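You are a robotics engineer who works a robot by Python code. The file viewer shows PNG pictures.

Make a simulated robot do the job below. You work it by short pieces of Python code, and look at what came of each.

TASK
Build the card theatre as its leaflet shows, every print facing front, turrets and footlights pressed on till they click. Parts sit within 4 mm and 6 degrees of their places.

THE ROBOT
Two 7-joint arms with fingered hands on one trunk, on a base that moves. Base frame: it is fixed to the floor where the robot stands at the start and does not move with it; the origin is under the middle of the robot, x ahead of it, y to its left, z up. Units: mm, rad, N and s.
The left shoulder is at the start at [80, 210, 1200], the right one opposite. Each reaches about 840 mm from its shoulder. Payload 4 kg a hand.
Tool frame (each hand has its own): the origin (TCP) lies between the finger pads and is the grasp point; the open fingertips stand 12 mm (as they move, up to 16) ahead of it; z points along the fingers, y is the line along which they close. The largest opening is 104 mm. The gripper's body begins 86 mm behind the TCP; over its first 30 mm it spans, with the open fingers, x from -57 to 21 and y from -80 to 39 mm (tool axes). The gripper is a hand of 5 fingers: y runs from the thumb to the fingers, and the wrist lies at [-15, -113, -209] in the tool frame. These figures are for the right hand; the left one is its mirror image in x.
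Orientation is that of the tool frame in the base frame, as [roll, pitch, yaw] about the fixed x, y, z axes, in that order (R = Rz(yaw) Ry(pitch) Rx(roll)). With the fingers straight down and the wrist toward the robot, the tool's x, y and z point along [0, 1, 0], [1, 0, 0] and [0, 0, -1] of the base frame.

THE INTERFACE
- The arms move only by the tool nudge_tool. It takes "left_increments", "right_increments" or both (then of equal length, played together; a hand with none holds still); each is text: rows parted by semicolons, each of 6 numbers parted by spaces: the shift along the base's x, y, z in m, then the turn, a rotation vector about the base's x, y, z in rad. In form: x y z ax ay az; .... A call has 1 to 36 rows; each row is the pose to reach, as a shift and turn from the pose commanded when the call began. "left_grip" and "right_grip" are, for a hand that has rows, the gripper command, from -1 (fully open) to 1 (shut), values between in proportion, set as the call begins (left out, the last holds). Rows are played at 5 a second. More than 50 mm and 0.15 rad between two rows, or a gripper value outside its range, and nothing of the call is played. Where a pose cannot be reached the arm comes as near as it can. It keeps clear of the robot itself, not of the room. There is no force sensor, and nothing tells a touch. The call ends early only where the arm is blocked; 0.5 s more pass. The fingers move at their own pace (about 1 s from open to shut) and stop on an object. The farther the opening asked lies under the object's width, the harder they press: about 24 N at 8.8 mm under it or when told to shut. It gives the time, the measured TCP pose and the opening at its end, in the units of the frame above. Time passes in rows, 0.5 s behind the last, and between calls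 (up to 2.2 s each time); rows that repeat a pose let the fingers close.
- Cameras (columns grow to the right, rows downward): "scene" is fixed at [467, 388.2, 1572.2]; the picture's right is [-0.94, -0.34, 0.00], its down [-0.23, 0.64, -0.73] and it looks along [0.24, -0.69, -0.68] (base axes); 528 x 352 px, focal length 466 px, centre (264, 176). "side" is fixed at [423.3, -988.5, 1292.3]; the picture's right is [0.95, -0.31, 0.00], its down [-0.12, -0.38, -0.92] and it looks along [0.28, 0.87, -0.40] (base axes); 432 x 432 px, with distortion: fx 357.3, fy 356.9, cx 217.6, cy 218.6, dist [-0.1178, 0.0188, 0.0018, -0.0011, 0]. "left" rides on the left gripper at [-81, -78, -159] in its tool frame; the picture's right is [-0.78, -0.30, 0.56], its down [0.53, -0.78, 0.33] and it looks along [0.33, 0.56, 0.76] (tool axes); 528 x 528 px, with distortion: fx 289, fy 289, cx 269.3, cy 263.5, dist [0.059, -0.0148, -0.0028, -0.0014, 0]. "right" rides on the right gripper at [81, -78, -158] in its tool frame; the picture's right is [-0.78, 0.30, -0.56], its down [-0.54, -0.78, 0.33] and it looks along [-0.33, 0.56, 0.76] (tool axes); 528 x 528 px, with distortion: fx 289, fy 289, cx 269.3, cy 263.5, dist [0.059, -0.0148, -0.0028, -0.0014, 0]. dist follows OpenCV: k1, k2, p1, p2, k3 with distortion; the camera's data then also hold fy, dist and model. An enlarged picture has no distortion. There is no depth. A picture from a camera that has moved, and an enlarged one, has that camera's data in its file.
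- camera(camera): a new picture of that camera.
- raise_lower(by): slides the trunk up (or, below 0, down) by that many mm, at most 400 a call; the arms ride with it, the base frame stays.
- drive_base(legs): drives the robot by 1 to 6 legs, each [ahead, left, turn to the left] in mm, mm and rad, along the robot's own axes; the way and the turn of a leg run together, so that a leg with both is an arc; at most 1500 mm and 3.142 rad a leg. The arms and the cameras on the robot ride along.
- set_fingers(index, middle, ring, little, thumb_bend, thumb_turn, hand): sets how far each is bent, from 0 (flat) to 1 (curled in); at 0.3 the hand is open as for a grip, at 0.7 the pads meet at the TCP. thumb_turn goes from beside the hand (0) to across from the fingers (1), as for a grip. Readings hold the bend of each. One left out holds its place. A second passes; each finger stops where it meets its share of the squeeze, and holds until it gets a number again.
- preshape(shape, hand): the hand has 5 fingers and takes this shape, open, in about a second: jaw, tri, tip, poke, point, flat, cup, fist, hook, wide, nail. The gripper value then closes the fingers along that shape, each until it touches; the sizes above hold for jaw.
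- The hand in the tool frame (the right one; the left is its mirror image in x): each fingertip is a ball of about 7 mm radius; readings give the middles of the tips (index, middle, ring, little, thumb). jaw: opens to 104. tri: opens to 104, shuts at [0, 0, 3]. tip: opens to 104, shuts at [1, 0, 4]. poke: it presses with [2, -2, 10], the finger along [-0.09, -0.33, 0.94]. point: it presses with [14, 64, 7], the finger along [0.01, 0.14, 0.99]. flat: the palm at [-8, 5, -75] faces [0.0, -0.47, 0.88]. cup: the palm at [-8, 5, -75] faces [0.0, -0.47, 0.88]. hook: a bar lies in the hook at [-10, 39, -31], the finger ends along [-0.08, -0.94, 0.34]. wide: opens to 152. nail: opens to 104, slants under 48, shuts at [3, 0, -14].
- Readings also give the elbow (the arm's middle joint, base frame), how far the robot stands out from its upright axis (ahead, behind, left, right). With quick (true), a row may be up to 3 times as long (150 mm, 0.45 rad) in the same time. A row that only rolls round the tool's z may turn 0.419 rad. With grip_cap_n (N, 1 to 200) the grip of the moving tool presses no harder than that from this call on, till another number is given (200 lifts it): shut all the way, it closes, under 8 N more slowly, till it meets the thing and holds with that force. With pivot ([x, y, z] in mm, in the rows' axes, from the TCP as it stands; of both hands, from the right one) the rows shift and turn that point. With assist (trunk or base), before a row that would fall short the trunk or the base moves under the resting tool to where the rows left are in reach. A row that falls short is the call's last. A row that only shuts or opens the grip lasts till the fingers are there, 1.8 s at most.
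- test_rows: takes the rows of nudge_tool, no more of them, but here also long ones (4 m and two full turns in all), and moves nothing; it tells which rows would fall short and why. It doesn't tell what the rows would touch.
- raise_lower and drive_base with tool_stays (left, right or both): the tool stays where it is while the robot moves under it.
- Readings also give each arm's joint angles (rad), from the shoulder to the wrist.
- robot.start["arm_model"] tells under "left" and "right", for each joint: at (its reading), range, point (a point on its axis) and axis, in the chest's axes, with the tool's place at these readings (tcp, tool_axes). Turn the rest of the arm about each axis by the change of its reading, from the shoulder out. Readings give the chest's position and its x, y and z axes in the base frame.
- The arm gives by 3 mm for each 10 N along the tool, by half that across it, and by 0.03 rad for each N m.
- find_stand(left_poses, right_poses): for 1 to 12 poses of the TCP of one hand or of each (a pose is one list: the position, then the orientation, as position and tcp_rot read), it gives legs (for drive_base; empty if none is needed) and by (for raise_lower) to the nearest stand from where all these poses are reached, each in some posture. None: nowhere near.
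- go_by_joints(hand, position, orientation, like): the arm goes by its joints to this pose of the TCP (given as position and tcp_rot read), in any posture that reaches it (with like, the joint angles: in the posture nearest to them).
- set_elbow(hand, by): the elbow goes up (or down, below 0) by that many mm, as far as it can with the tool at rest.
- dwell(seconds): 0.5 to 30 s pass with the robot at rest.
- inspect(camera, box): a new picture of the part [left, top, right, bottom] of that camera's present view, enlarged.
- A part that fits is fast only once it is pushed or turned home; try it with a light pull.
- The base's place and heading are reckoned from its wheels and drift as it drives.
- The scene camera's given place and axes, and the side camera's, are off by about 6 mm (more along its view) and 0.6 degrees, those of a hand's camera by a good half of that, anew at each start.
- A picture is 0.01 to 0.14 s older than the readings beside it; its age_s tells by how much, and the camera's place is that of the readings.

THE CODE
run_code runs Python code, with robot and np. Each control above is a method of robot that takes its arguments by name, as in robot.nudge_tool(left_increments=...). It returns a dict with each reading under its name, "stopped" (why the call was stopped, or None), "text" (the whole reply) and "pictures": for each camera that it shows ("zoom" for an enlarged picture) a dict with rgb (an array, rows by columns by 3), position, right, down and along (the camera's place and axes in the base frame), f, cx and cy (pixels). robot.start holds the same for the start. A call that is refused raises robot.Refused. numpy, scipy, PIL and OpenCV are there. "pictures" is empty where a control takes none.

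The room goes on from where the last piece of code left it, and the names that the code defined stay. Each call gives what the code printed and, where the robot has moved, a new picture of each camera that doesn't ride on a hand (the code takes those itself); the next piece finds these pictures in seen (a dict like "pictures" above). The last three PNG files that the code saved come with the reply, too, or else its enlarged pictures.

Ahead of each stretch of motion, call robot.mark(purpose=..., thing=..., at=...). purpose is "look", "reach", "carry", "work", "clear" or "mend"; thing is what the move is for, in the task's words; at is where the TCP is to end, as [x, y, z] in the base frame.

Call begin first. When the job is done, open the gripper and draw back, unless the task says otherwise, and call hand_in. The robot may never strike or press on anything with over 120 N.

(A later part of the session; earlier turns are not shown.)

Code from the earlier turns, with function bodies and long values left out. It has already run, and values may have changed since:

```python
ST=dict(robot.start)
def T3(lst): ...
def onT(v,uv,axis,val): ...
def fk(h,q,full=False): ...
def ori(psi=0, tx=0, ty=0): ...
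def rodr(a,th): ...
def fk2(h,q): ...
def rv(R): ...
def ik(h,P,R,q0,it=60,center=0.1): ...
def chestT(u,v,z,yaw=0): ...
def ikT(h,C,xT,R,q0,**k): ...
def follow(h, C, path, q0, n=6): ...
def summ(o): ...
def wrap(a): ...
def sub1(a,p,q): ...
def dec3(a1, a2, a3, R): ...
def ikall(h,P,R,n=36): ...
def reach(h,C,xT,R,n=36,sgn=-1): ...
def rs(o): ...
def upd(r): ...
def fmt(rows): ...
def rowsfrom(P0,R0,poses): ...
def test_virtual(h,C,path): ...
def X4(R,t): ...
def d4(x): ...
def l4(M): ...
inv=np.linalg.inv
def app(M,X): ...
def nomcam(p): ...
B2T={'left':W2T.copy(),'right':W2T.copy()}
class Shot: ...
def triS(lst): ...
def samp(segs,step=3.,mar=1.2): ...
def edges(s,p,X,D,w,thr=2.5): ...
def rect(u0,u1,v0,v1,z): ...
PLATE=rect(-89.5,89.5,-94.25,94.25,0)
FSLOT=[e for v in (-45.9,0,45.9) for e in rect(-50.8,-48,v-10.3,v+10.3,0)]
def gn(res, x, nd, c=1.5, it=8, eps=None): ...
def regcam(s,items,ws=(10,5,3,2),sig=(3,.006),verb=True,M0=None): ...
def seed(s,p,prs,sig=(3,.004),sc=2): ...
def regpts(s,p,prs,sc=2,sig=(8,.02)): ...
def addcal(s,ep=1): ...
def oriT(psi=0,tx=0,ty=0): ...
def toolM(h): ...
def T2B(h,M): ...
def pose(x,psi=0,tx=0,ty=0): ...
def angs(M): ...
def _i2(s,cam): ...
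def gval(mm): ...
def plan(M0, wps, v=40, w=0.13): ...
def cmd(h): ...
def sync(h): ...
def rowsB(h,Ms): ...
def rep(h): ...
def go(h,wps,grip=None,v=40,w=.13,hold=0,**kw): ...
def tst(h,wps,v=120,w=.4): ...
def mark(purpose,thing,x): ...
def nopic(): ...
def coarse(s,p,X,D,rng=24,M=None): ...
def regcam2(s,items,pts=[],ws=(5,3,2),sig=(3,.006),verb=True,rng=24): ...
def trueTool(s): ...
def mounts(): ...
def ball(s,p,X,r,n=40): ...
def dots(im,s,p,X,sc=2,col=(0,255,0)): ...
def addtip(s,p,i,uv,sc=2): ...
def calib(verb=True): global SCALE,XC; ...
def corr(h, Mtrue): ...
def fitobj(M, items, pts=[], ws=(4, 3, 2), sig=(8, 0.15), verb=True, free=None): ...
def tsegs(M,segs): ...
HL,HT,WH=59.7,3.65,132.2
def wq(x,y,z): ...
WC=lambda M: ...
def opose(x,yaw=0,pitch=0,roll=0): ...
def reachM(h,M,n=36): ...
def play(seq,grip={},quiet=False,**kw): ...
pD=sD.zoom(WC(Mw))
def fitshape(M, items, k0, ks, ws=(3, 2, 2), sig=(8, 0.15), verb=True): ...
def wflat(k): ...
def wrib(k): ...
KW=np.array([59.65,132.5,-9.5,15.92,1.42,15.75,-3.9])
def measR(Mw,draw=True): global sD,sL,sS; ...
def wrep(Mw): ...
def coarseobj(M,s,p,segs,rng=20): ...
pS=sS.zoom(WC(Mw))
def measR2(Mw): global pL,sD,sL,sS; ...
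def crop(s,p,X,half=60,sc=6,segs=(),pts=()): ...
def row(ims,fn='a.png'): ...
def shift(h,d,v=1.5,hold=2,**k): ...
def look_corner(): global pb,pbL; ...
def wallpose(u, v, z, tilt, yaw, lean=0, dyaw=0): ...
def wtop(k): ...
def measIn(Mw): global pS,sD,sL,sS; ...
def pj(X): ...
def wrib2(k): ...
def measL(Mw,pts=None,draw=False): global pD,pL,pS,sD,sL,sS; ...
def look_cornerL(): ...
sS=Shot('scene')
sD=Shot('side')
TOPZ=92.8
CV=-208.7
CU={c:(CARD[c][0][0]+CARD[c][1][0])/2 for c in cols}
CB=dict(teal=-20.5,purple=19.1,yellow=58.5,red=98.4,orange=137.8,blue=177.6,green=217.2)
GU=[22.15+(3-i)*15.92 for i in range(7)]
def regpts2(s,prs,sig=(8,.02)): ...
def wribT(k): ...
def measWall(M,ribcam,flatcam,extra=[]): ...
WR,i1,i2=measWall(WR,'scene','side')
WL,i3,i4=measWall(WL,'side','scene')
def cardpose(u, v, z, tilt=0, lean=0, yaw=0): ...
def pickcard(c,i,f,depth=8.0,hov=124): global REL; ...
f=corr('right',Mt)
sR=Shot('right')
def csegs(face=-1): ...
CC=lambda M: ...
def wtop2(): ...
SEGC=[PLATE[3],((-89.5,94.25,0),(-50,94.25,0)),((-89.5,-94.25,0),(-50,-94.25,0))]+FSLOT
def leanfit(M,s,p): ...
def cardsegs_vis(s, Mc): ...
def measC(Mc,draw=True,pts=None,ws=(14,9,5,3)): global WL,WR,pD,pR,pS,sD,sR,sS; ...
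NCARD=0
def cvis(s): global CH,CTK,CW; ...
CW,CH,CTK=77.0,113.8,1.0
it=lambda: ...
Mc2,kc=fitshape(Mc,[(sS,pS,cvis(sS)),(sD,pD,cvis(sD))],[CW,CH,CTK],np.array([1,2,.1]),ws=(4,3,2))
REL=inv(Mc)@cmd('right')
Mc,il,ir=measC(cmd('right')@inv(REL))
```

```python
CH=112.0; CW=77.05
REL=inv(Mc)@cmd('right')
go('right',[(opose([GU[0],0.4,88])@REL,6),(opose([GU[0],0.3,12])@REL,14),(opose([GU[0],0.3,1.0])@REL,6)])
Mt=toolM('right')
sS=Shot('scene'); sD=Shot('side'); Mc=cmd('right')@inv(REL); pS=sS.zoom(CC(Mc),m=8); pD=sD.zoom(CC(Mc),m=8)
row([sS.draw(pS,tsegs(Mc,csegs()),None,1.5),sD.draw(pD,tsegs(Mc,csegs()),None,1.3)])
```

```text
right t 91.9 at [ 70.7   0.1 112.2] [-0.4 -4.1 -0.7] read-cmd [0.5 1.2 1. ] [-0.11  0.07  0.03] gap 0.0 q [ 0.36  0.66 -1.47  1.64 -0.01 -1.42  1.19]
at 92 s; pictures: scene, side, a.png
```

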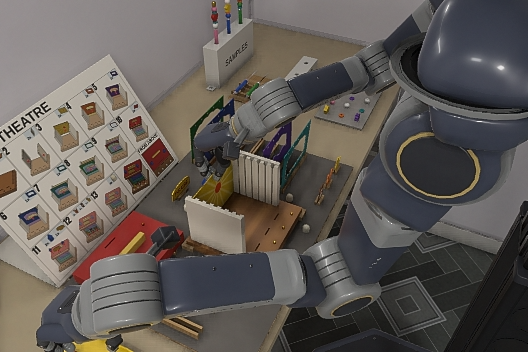

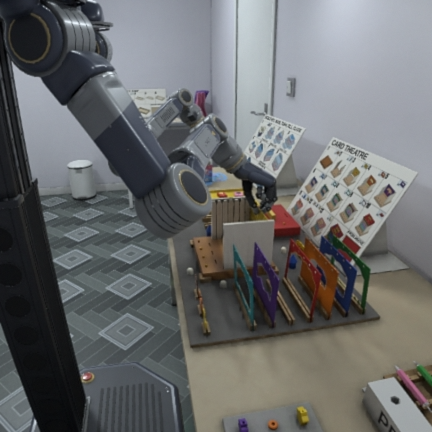

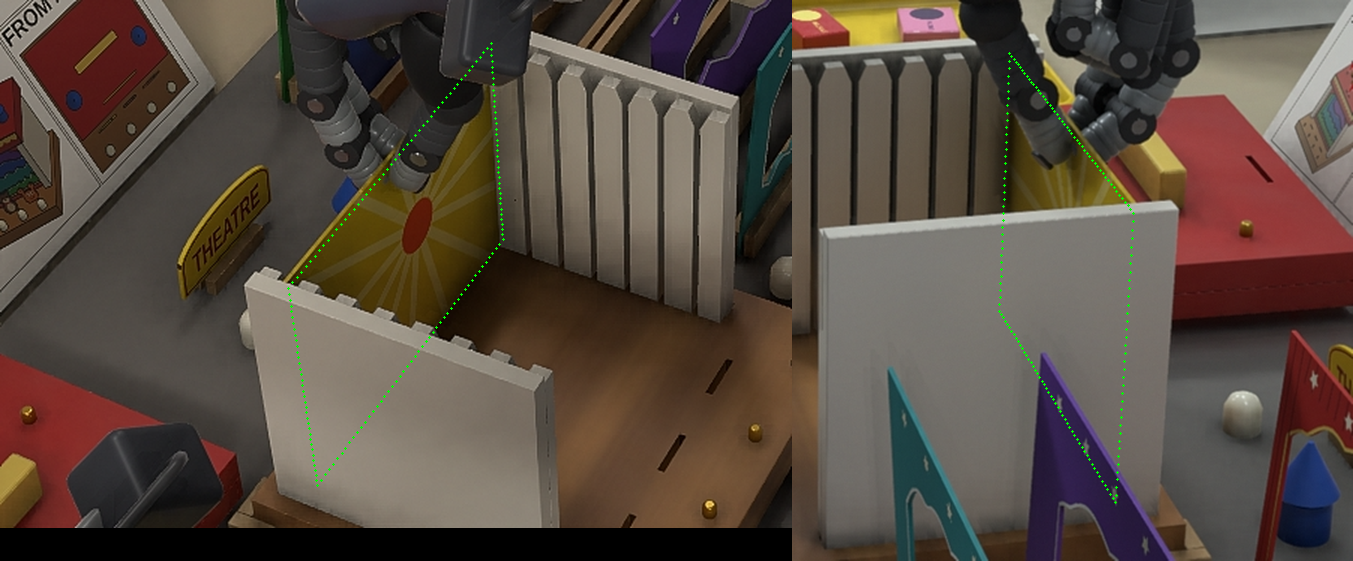

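```python
FR=f
def nextcard(c,i,depth=7.0,hov=122,first=None):
    global REL
    ub=CB[c]; lean=np.degrees(np.arctan2(CU[c]-ub,CH)); Mr=opose([ub,CV,TOPZ-CH],0,lean)
    G=FR(Mr@pose([0,0,CH-depth+4],0,-4.2)); REL=inv(Mr)@G
    up=lambda d:Mr@opose([0,0,d])@REL
    c0=cmd('right'); b=c0.copy(); b[2,3]=max(b[2,3]+14,140)
    mark('reach',c+' card',G[:3,3])
    mid=up(52); mid[1,3]=-165; mid[0,3]=(mid[0,3]*3+c0[0,3])/4
    go('right',[(b,20),mid,(up(24),30),(G,13)],grip=gval(13),quiet=True)
    go('right',[G],grip=1.0,grip_cap_n=10,quiet=True); print(ST['right_fingertips'])
    mark('carry',c+' card into its grooves',(opose([GU[i],0,13])@REL)[:3,3])
    um=lambda t:ub*(1-t)+GU[i]*t
    wp=[(up(9),9),(up(36),25),opose([um(.15),CV+5,97])@REL,opose([um(.35),CV+28,134])@REL,opose([um(.9),-45,140],0,0,2)@REL,(cardpose(GU[i],-74.5,hov+5,4)@REL,25),(cardpose(GU[i],-74.5,hov,4)@REL,8)]
    go('right',wp,hold=1)
def measC(Mc,draw=True,ws=(16,10,6,4),walls=True):
    global sR,sS,sD,WL,WR,pR,pS,pD
    sS=Shot('scene'); sD=Shot('side'); pS=sS.zoom(np.vstack([CC(Mc),WC(WR)[[1,3,5,7]]]),m=8); pD=sD.zoom(np.vstack([CC(Mc),WC(WL)[[1,3,5,7]]]),m=8)
    sR=Shot('right'); p=sR.zoom([(-89.5,94,0),(-89.5,-94,0),(82,86,117),(82,-86,117),(-38,86,117),(-38,-86,117)],m=3); pR=sR.zoom(CC(Mc)[[0,2,3]],m=14)
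    sh=lambda sg:[(np.array(a)-[0,0,15],np.array(b)-[0,0,15]) for a,b in sg]; sg=[.01,.01,.01,.05,.001,.001]
    if walls:
        WR=fitobj(WR@opose([0,0,15]),[(sS,pS,sh([e for e in wribT(KW) if e[0][0]>30 or e[0][2]>130])),(sD,pD,sh(wtop(KW)[:2]))],ws=(4,3,2),sig=sg,verb=False)@opose([0,0,-15])
        WL=fitobj(WL@opose([0,0,15]),[(sS,sS.zoom(WC(WL)),sh(wtop(KW)))],ws=(6,3,2),sig=sg,verb=False)@opose([0,0,-15])
    regcam2(sR,[(p,SEGC+tsegs(WL,wtop2())+tsegs(WR,wtop2()))],sig=(1.2,.002),rng=8,verb=False)
    il=app(WL,(0,KW[6],KW[1]))[1]; ir=app(WR,(0,KW[6],KW[1]))[1]
    it=lambda:[(sS,pS,cardsegs_vis(sS,Mc)),(sD,pD,cardsegs_vis(sD,Mc)),(sR,pR,cardsegs_vis(sR,Mc))]
    Mc=fitobj(Mc,it(),ws=ws,verb=False); Mc=fitobj(Mc,it()[:2],ws=(3,2,2))
    print('  walls inner top v',il.round(2),ir.round(2),' card lower corners R',app(Mc,(0,-CW,0)).round(2),'L',app(Mc,(0,CW,0)).round(2))
    if draw: row([s.draw(p,tsegs(Mc,sg)+(tsegs(WL,wtop2())+tsegs(WR,wtop2())),None,sc) for (s,p,sg),sc in zip(it(),(1.4,1.15,.95))])
    return Mc,il,ir
mark('clear','yellow card',cmd('right')[:3,3]+[0,0,28])
go('right',[cmd('right')],grip=gval(13),quiet=True)
NCARD=1
nextcard('orange',1)
Mc,il,ir=measC(cmd('right')@inv(REL))
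```

```text
[[8.3, 5.1, 3.2], [-8.9, 5.2, 3.6], [-25.3, -7.2, -57.9], [-35.6, -8.3, -63.4], [-0.3, -6.9, 1.7]]
right t 100.2 at [ 55.6  -5.1 236.4] [-0.9 -3.8  4.3] read-cmd [-0.   0.3  0.5] [ 0.13  0.11 -0.16] gap 0.0 q [ 0.34  0.91 -1.32  1.91  0.29 -1.7   1.21]
fit ['scene 140/193', 'side 154/183'] [] pos [ 51.44   3.8  127.79] zyx [-3.4   2.45  4.32]
  walls inner top v 78.79 -79.14  card lower corners R [ 46.64 -72.88 121.99] L [ 56.24  80.49 133.59]
at 100 s; pictures: scene, side, a.png
```

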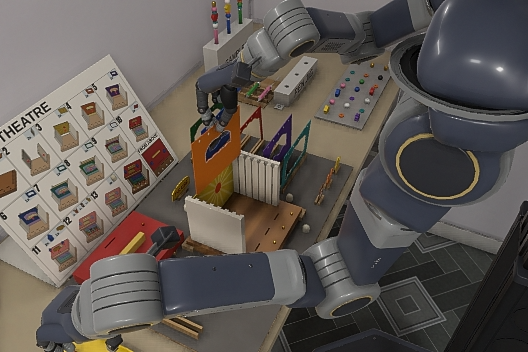

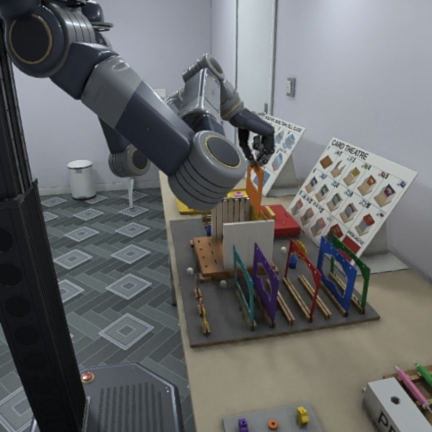

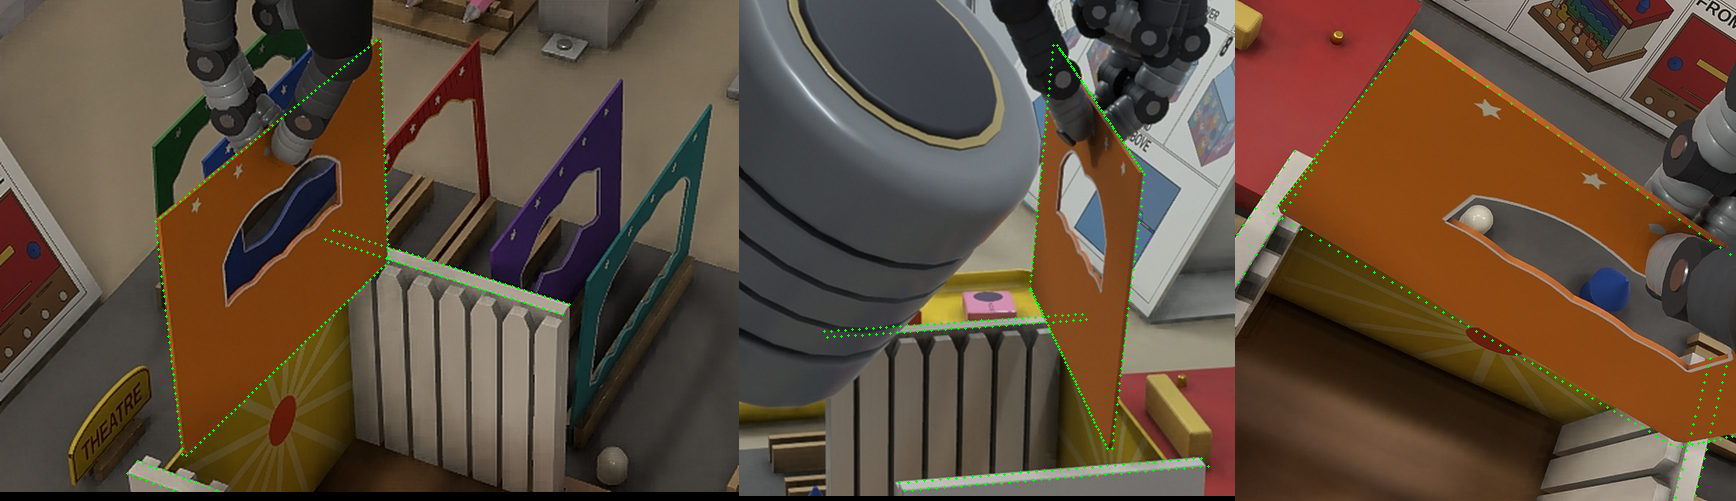

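```python
def dip(i,c):
    global REL,Mc,il,ir
    REL=inv(Mc)@cmd('right'); vr=max(ir+1.3,(il+ir)/2-CW)
    mark('work',c+' card into its grooves',(opose([GU[i],0,13])@REL)[:3,3])
    go('right',[(cardpose(GU[i],vr,120,4)@REL,4),(cardpose(GU[i],vr,111,4)@REL,4)],w=.04,hold=1,quiet=True)
    Mc,il,ir=measC(cmd('right')@inv(REL),ws=(8,5,3))
dip(1,'orange')
```

```text
fit ['scene 164/184', 'side 150/180'] [] pos [ 54.33   1.91 116.51] zyx [-0.52  0.22  5.42]
  walls inner top v 78.79 -79.15  card lower corners R [ 53.6  -74.8  109.23] L [ 55.06  78.61 123.79]
at 102 s; pictures: scene, side, a.png
```

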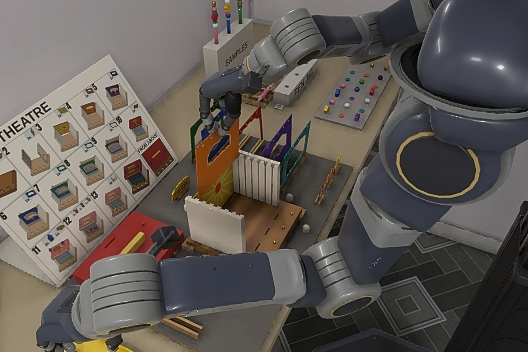

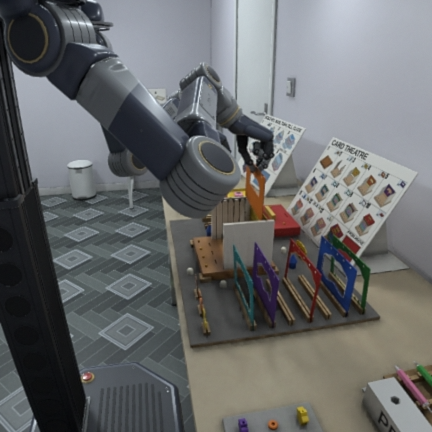

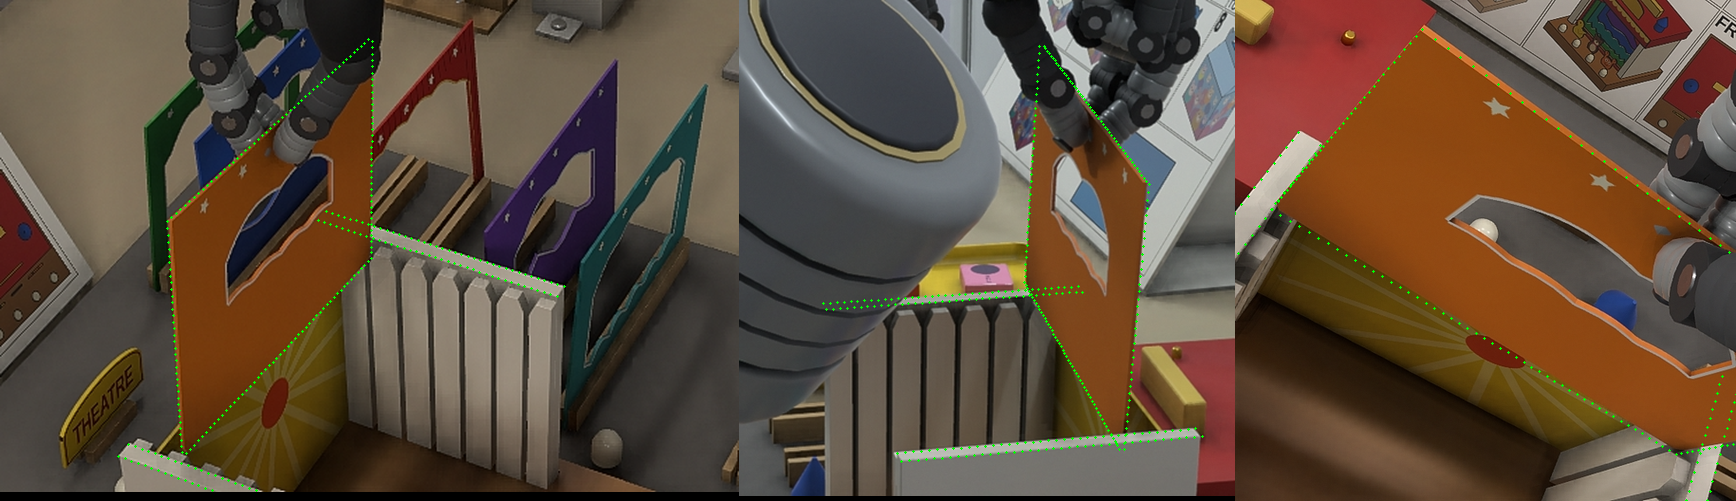

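```python
def level(i):
    global REL,Mc,il,ir
    REL=inv(Mc)@cmd('right'); vr=min(il-2.2-2*CW,(il+ir)/2-CW)
    go('right',[(cardpose(GU[i],vr,108.5,4)@REL,3),(cardpose(GU[i],vr,105,1.5)@REL,3),(cardpose(GU[i],vr+.3,96,0)@REL,4)],w=.03,hold=1,quiet=True)
    Mc,il,ir=measC(cmd('right')@inv(REL),ws=(8,5,3))
level(1)
```

```text
fit ['scene 153/174', 'side 142/172'] [] pos [53.43 -1.22 95.55] zyx [-0.59  0.01 -0.52]
  walls inner top v 78.69 -79.45  card lower corners R [ 52.64 -78.27  96.24] L [54.23 75.82 94.85]
at 104 s; pictures: scene, side, a.png
```

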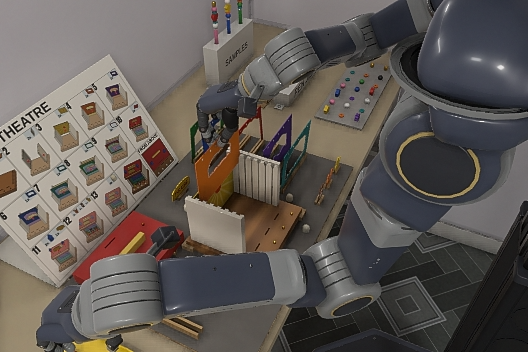

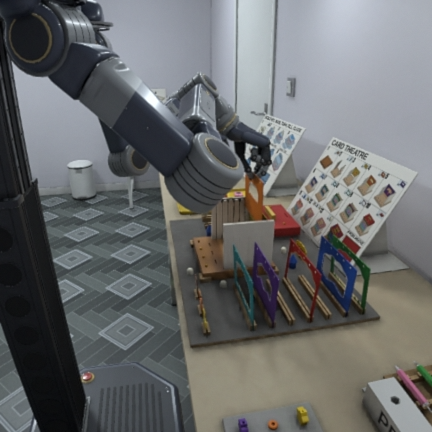

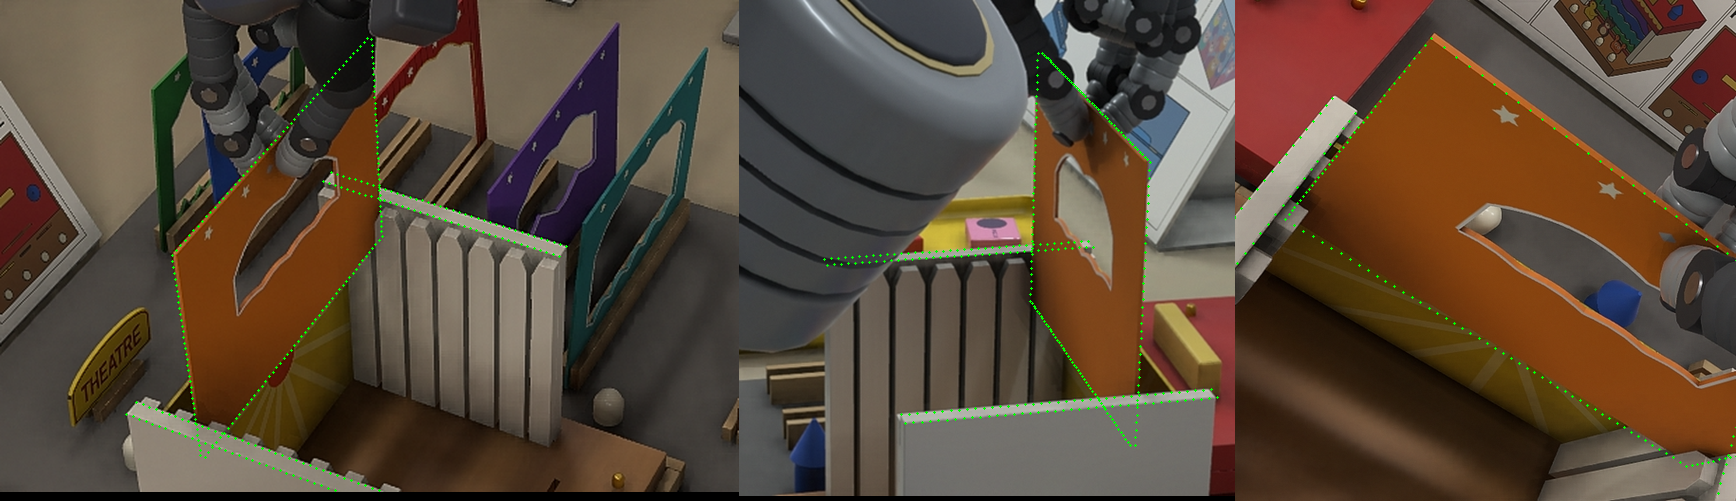

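```python
def seat(i,c,z=12.5):
    global REL
    REL=inv(Mc)@cmd('right')
    go('right',[(opose([GU[i],0,86])@REL,7),(opose([GU[i],0,z+10])@REL,16),(opose([GU[i],0,z])@REL,7)],quiet=True)
    mark('clear',c+' card',cmd('right')[:3,3]+[0,0,18])
    go('right',[cmd('right')],grip=gval(8),hold=1); print(ST['right_fingertips'])
def checkcard(i,fn='a.png'):
    M=opose([GU[i],0,0]); s=Shot('scene'); d=Shot('side'); p=s.zoom(CC(M),m=6); q=d.zoom(CC(M)[[1,3]],m=10)
    sg=tsegs(M,[((0,-CW,CH),(0,CW,CH)),((-1,-CW,0),(-1,0,0))]); row([s.draw(p,sg,None,1.6),d.draw(q,sg[:1],None,1.3)],fn)
seat(1,'orange'); checkcard(1)
```

```text
right t 107.3 at [ 53.6   2.1 122. ] [ 4.1 -6.4 -1. ] read-cmd [-0.3  2.3  0.4] [ 0.22 -0.1  -0.28] gap 7.7 q [ 0.43  0.75 -1.64  1.74  0.03 -1.41  1.26]
[[9.0, 10.4, 3.1], [-9.8, 9.3, 3.0], [-25.2, -5.5, -62.4], [-37.1, -5.9, -69.3], [0.3, -9.7, 3.7]]
at 107 s; pictures: scene, side, a.png
```

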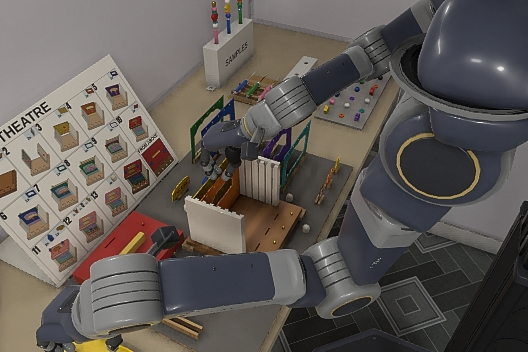

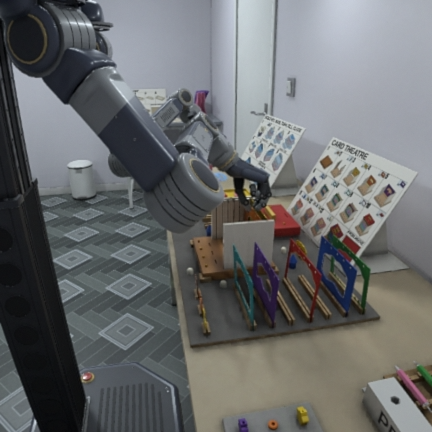

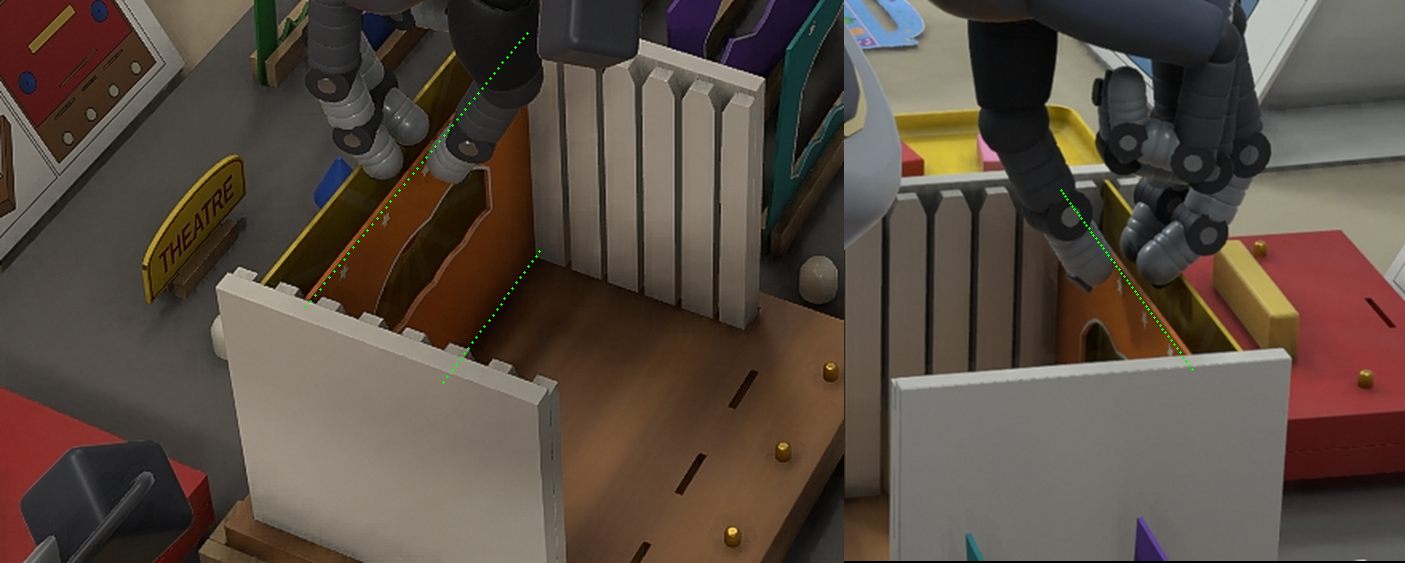

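```python
NCARD=2
nextcard('purple',2)
Mc,il,ir=measC(cmd('right')@inv(REL))
```

```text
[[8.4, 5.4, 3.9], [-9.6, 5.3, 4.1], [-24.9, -6.7, -60.3], [-36.0, -7.3, -66.4], [0.4, -6.9, 1.7]]
right t 113.9 at [ 41.   -5.2 236. ] [-0.7 -3.6  4. ] read-cmd [1.3 0.1 0.1] [-0.16  0.29 -0.04] gap 0.0 q [ 0.38  1.06 -1.48  1.96  0.41 -1.67  1.4 ]
fit ['scene 165/188', 'side 129/158'] [] pos [ 35.89   1.96 126.89] zyx [-1.73  1.86  4.08]
  walls inner top v 78.78 -79.07  card lower corners R [ 33.39 -74.85 121.42] L [ 38.38  78.78 132.37]
at 114 s; pictures: scene, side, a.png
```

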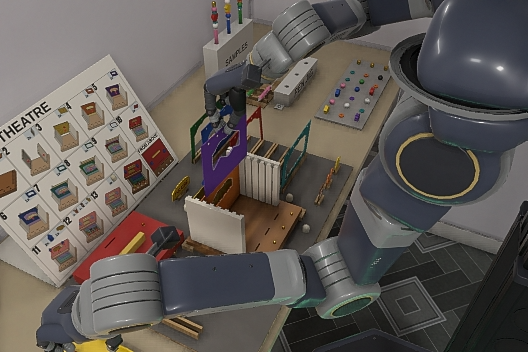

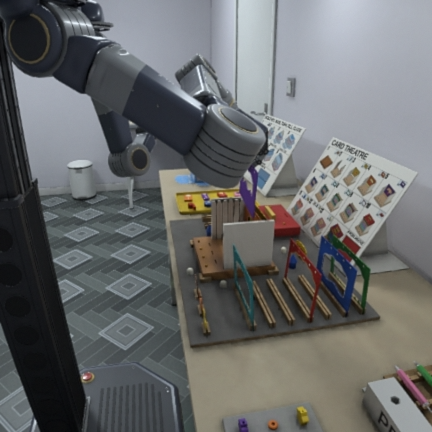

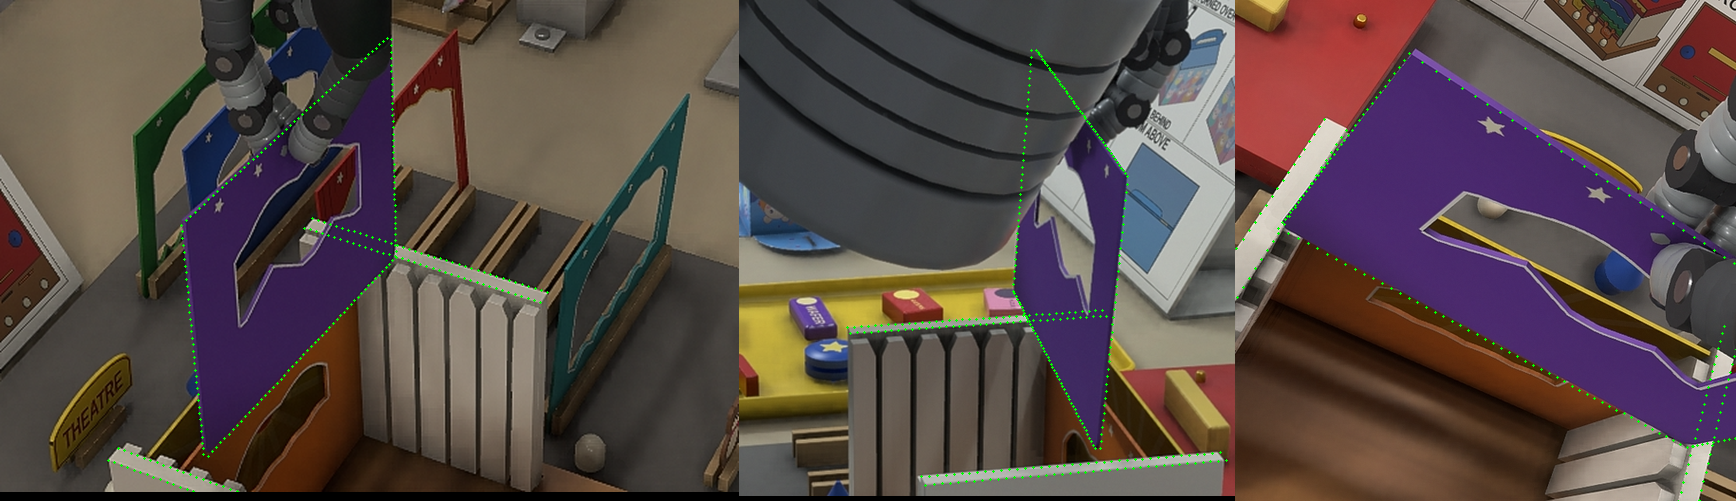

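```python
def insert(i,c):
    dip(i,c); r=app(Mc,(0,-CW,0))
    if abs(r[0]-GU[i])>2.2 or r[2]>112.8: print('corner not in'); return False
    level(i); r=app(Mc,(0,-CW,0)); l=app(Mc,(0,CW,0))
    if max(abs(r[0]-GU[i]),abs(l[0]-GU[i]))>2.2 or max(r[2],l[2])>100 or abs(r[2]-l[2])>5: print('card not in'); return False
    seat(i,c); checkcard(i,'b.png'); return True
insert(2,'purple')
```

```text
fit ['scene 164/183', 'side 127/164'] [] pos [ 36.13   0.85 117.28] zyx [0.18 0.78 4.37]
  walls inner top v 78.78 -79.0  card lower corners R [ 36.28 -75.97 111.41] L [ 35.97  77.68 123.15]
fit ['scene 151/168', 'side 132/158'] [] pos [38.09  0.11 95.4 ] zyx [-0.16 -0.08 -0.22]
  walls inner top v 78.78 -79.09  card lower corners R [ 37.88 -76.94  95.69] L [38.31 77.16 95.11]
right t 120.7 at [ 36.5   1.  122.5] [ 1.6 -6.  -0.1] read-cmd [-2.6  1.7  0.9] [0.05 0.41 0.16] gap 8.7 q [ 0.4   0.9  -1.78  1.78  0.12 -1.45  1.49]
[[9.6, 12.1, 4.8], [-8.5, 10.3, 3.0], [-25.7, -6.2, -61.9], [-36.0, -6.6, -66.7], [0.6, -11.1, 2.7]]
at 121 s; pictures: scene, side, a.png, b.png
```

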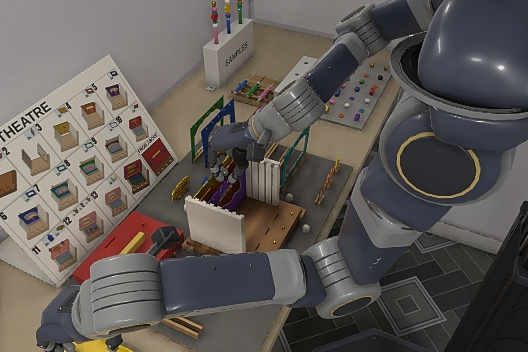

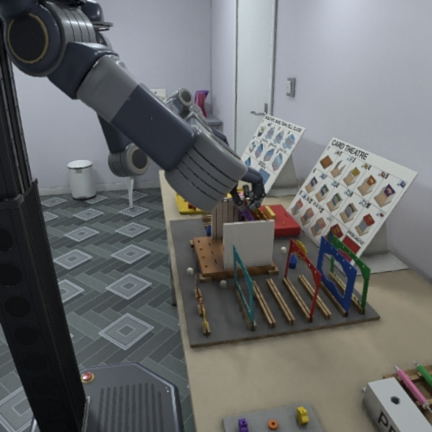

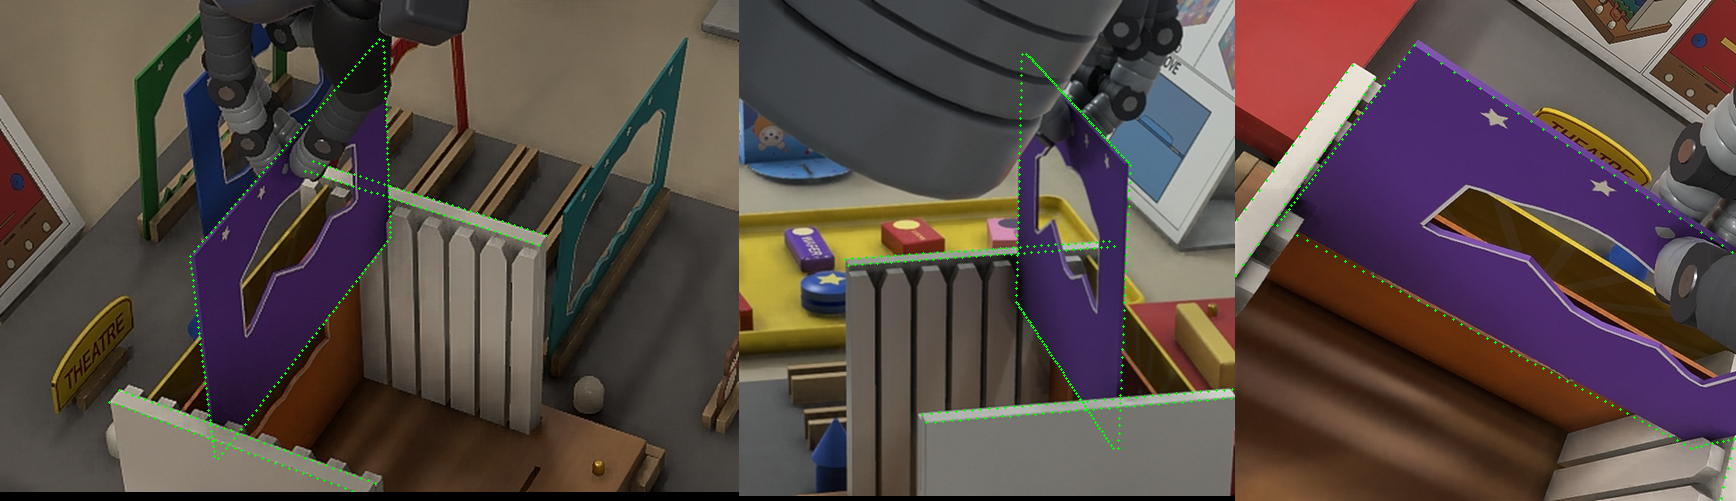

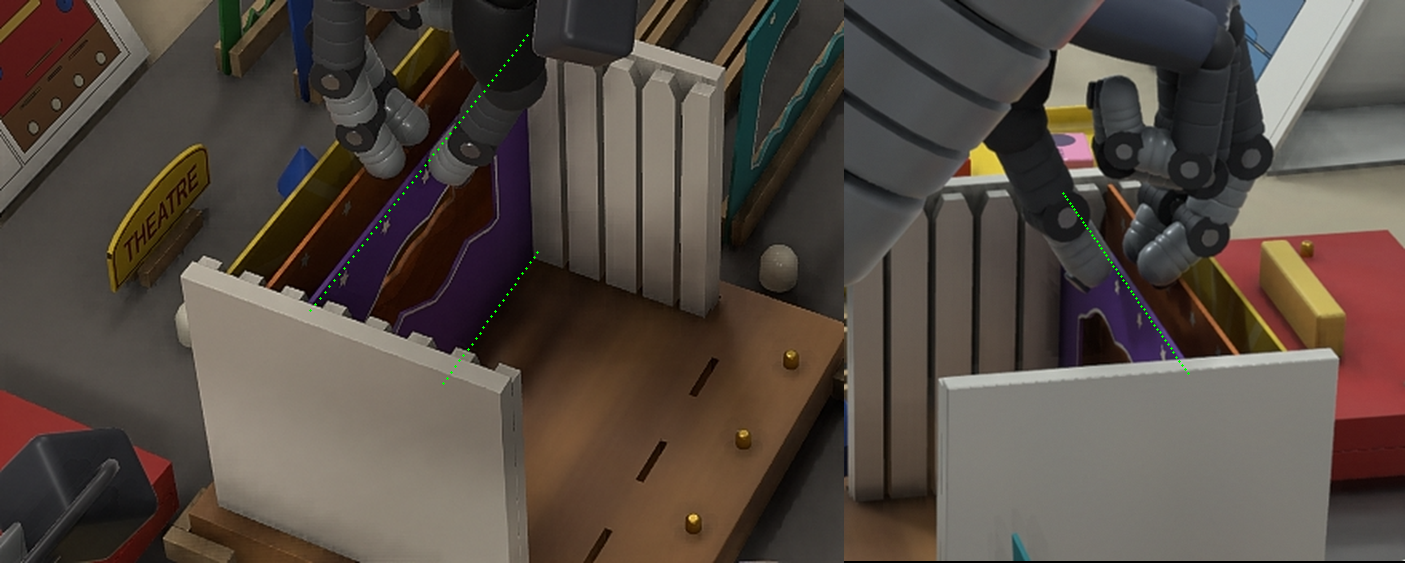

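```python
def nextcard(c,i,depth=7.0,hov=122):
    global REL
    ub=CB[c]; lean=np.degrees(np.arctan2(CU[c]-ub,CH)); Mr=opose([ub,CV,TOPZ-CH],0,lean)
    G=FR(Mr@pose([0,0,CH-depth+4],2,-5.8)); REL=inv(Mr)@G
    up=lambda d:Mr@opose([0,0,d])@REL
    c0=cmd('right'); b=c0.copy(); b[2,3]=max(b[2,3]+14,140)
    mark('reach',c+' card',G[:3,3])
    mid=up(52); mid[1,3]=-165; mid[0,3]=(mid[0,3]*3+c0[0,3])/4
    um=lambda t:ub*(1-t)+GU[i]*t
    wp=[(up(9),9),(up(36),25),opose([um(.15),CV+5,97])@REL,opose([um(.35),CV+28,134])@REL,opose([um(.9),-45,140],0,0,2)@REL,(cardpose(GU[i],-76,hov+5,4)@REL,25),(cardpose(GU[i],-76,hov,4)@REL,8)]
    w0=[(b,20),mid,(up(24),30),(G,13)]
    assert tst('right',w0+wp,v=50,w=.2)
    go('right',w0,grip=gval(13),quiet=True)
    go('right',[G],grip=1.0,grip_cap_n=10,quiet=True); print(ST['right_fingertips'])
    mark('carry',c+' card into its grooves',(opose([GU[i],0,13])@REL)[:3,3])
    go('right',wp,hold=1); print('elbow',app(B2T['right'],ST['right_elbow']).round())
NCARD=3
nextcard('blue',3)
Mc,il,ir=measC(cmd('right')@inv(REL))
```

```text
21 every row is in reach
[[8.4, 5.1, 4.3], [-7.9, 5.1, 3.1], [-24.3, -7.4, -60.4], [-35.8, -7.9, -65.7], [-0.2, -7.1, 2.3]]
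right t 127.9 at [ 24.9  -7.7 236.2] [ 1.4 -5.4  4.1] read-cmd [ 1.1 -0.9  0.3] [-0.06  0.25  0.25] gap 0.0 q [ 0.4   1.22 -1.64  2.03  0.48 -1.6   1.57]
elbow [ -77. -337.  401.]
fit ['scene 152/184', 'side 154/187'] [] pos [ 19.33   0.43 126.46] zyx [1.13 2.01 3.88]
  walls inner top v 78.79 -79.1  card lower corners R [ 20.66 -76.44 121.26] L [ 18.    77.29 131.67]
at 128 s; pictures: scene, side, a.png
```

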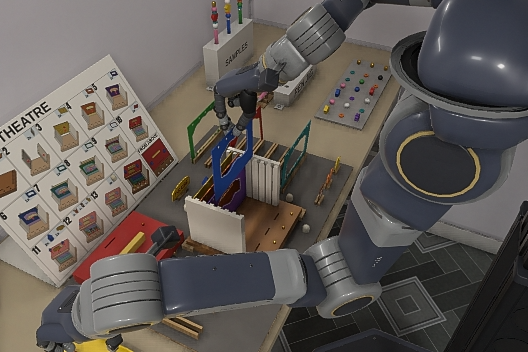

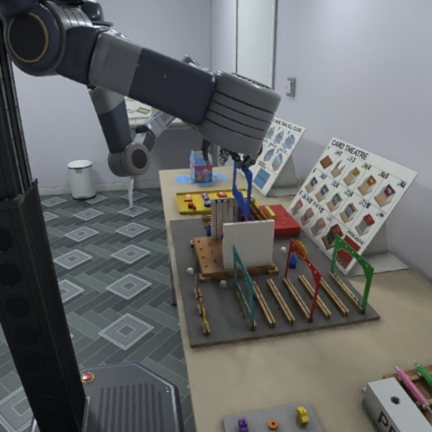

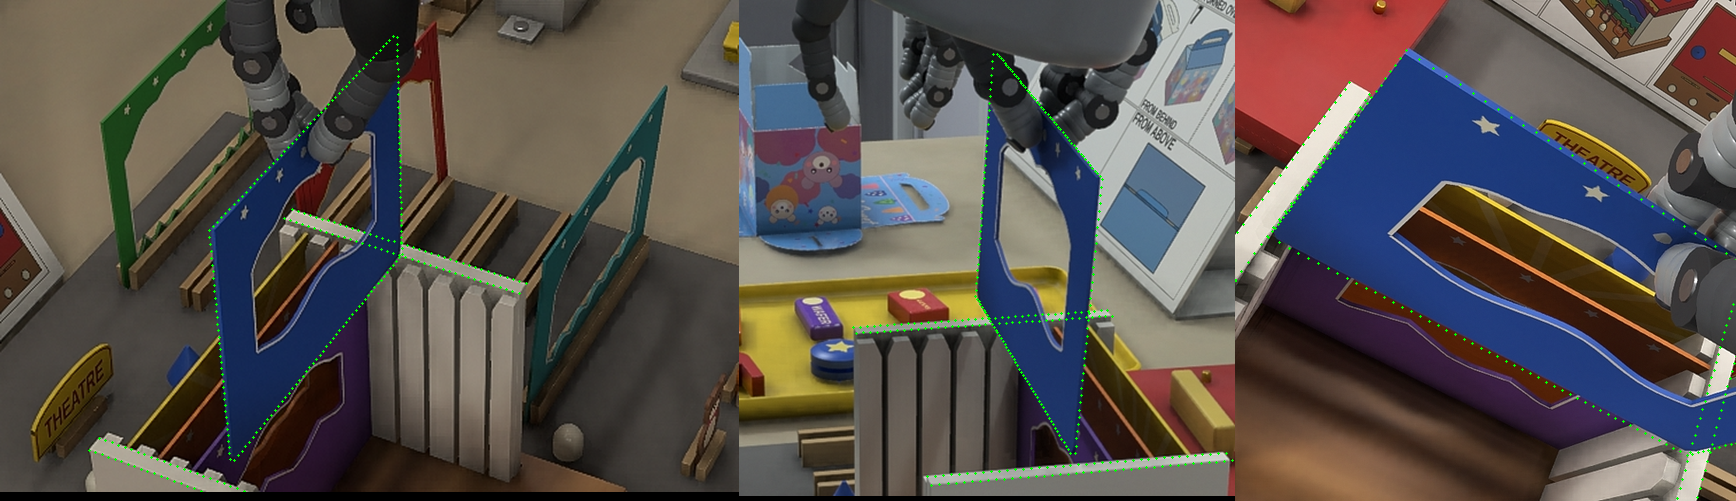

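```python
insert(3,'blue')
```

```text
fit ['scene 156/182', 'side 161/193'] [] pos [ 22.53   0.4  116.87] zyx [-0.1  -0.29  4.05]
  walls inner top v 78.8 -79.09  card lower corners R [ 22.42 -76.46 111.43] L [ 22.63  77.26 122.32]
fit ['scene 152/171', 'side 135/163'] [] pos [21.62 -2.27 95.84] zyx [-0.51  0.39 -1.2 ]
  walls inner top v 78.81 -80.42  card lower corners R [ 20.94 -79.3   97.45] L [22.3  74.76 94.23]
right t 134.5 at [ 22.5   0.1 123.3] [ 1.2 -7.9  1.4] read-cmd [-0.   0.9  1.3] [ 0.01 -0.12  0.16] gap 7.1 q [ 0.36  1.05 -1.94  1.83  0.17 -1.45  1.74]
[[7.9, 11.0, 4.6], [-10.1, 9.8, 4.4], [-24.9, -6.4, -61.6], [-36.8, -6.7, -68.3], [-1.0, -11.2, 2.8]]
at 135 s; pictures: scene, side, a.png, b.png
```

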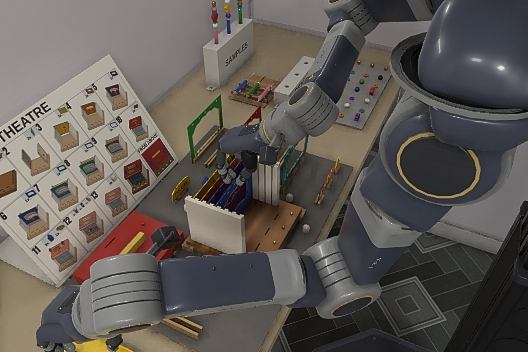

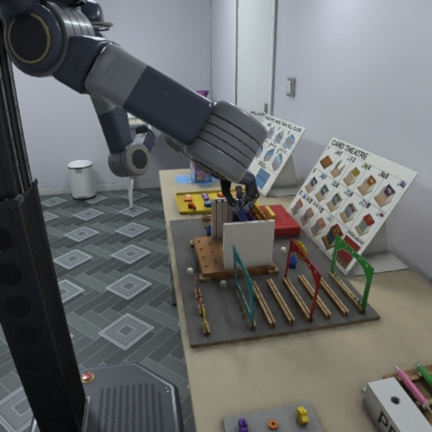

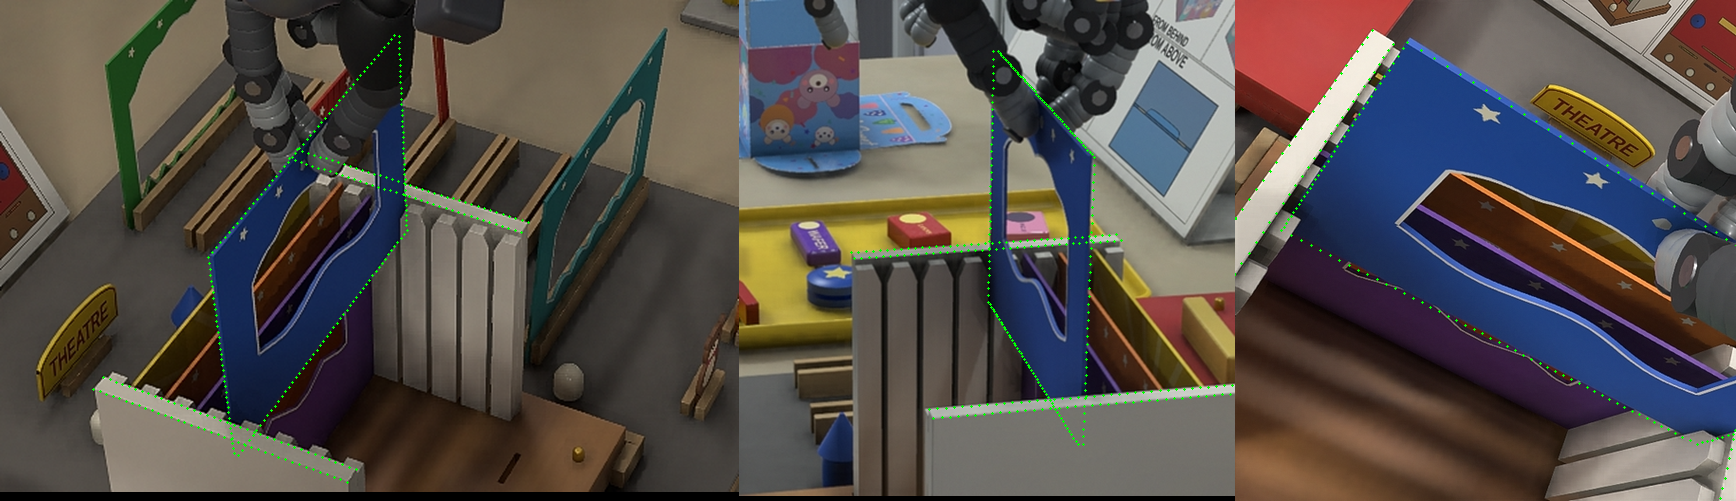

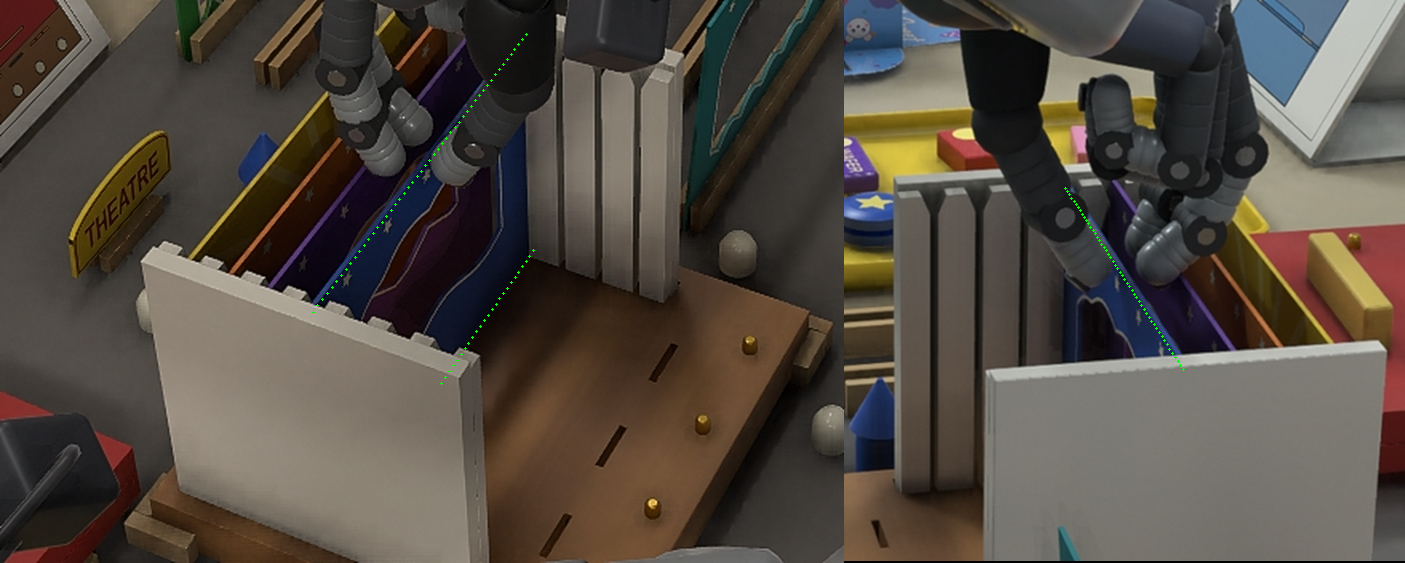

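```python
NCARD=4
nextcard('teal',4)
Mc,il,ir=measC(cmd('right')@inv(REL))
```

```text
19 every row is in reach
[[8.6, 5.4, 4.0], [-9.0, 6.1, 3.2], [-25.5, -7.1, -56.8], [-36.5, -7.5, -62.8], [0.3, -7.3, 2.2]]
right t 140.9 at [  7.7  -5.7 236.8] [ 1.  -5.5  4.3] read-cmd [-0.2  1.1  1. ] [ 0.21  0.14 -0.1 ] gap 1.5 q [ 0.32  1.56 -1.85  2.08  0.68 -1.46  1.91]
elbow [ -49. -321.  500.]
fit ['scene 160/183', 'side 155/185'] [] pos [  4.03   4.11 125.81] zyx [3.58 1.44 5.59]
  walls inner top v 78.64 -78.85  card lower corners R [  8.63 -72.44 118.31] L [ -0.57  80.65 133.31]
at 141 s; pictures: scene, side, a.png
```

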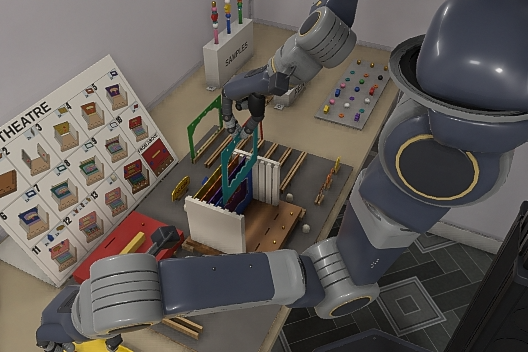

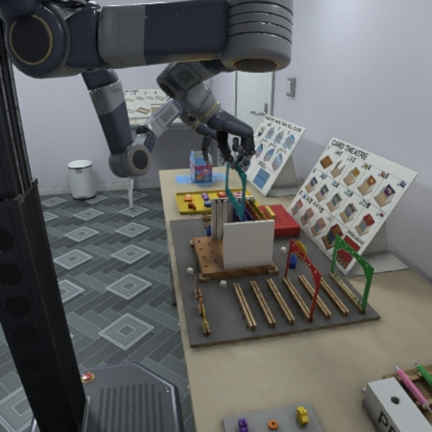

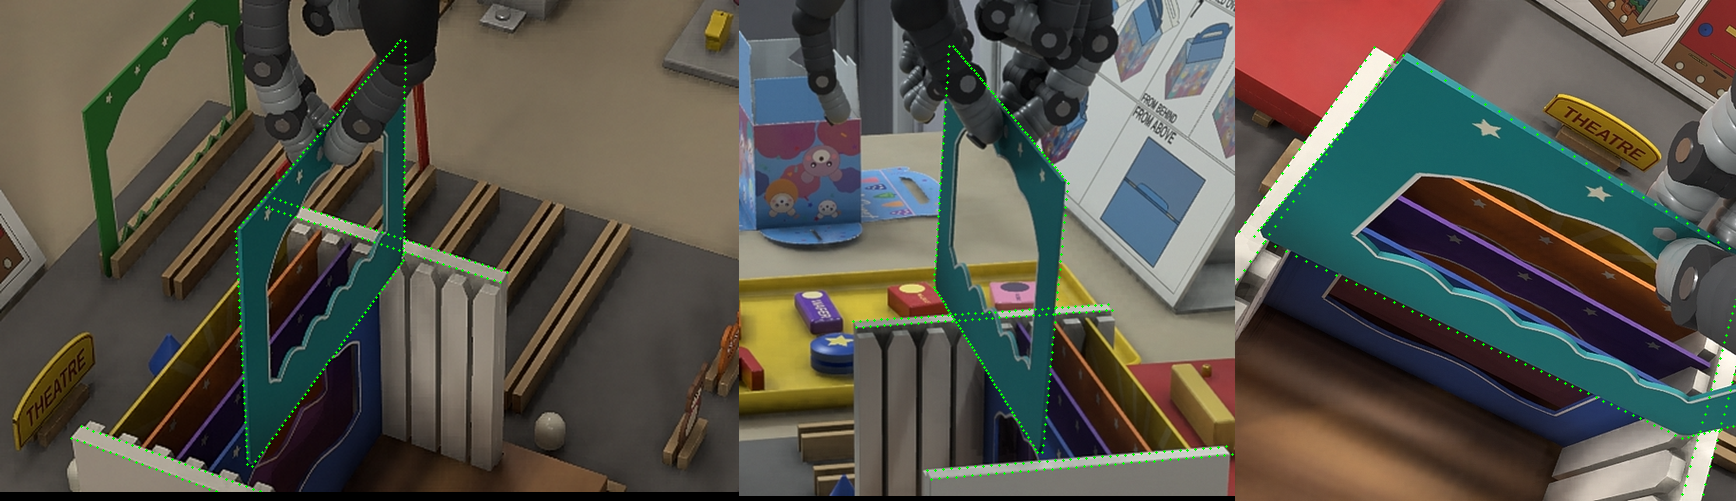

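```python
insert(4,'teal')
```

```text
fit ['scene 162/179', 'side 173/188'] [] pos [  6.61  -0.47 115.88] zyx [-0.18 -0.6   4.25]
  walls inner top v 78.64 -79.15  card lower corners R [  6.42 -77.31 110.17] L [  6.79  76.37 121.58]
fit ['scene 146/170', 'side 150/166'] [] pos [ 6.9   0.59 96.45] zyx [-0.2  -0.56 -0.32]
  walls inner top v 78.68 -78.9  card lower corners R [  6.63 -76.46  96.88] L [ 7.18 77.64 96.02]
right t 148.0 at [  5.6  -0.3 122.8] [-1.6 -6.2 -1.4] read-cmd [-2.2  0.9 -0.3] [-0.02 -0.1  -0.21] gap 9.9 q [ 0.15  1.34 -2.1   1.84  0.46 -1.47  2.06]
[[8.8, 11.3, 3.1], [-9.1, 11.1, 4.5], [-25.2, -7.1, -55.6], [-35.7, -7.4, -64.7], [0.2, -12.4, 2.2]]
at 148 s; pictures: scene, side, a.png, b.png
```

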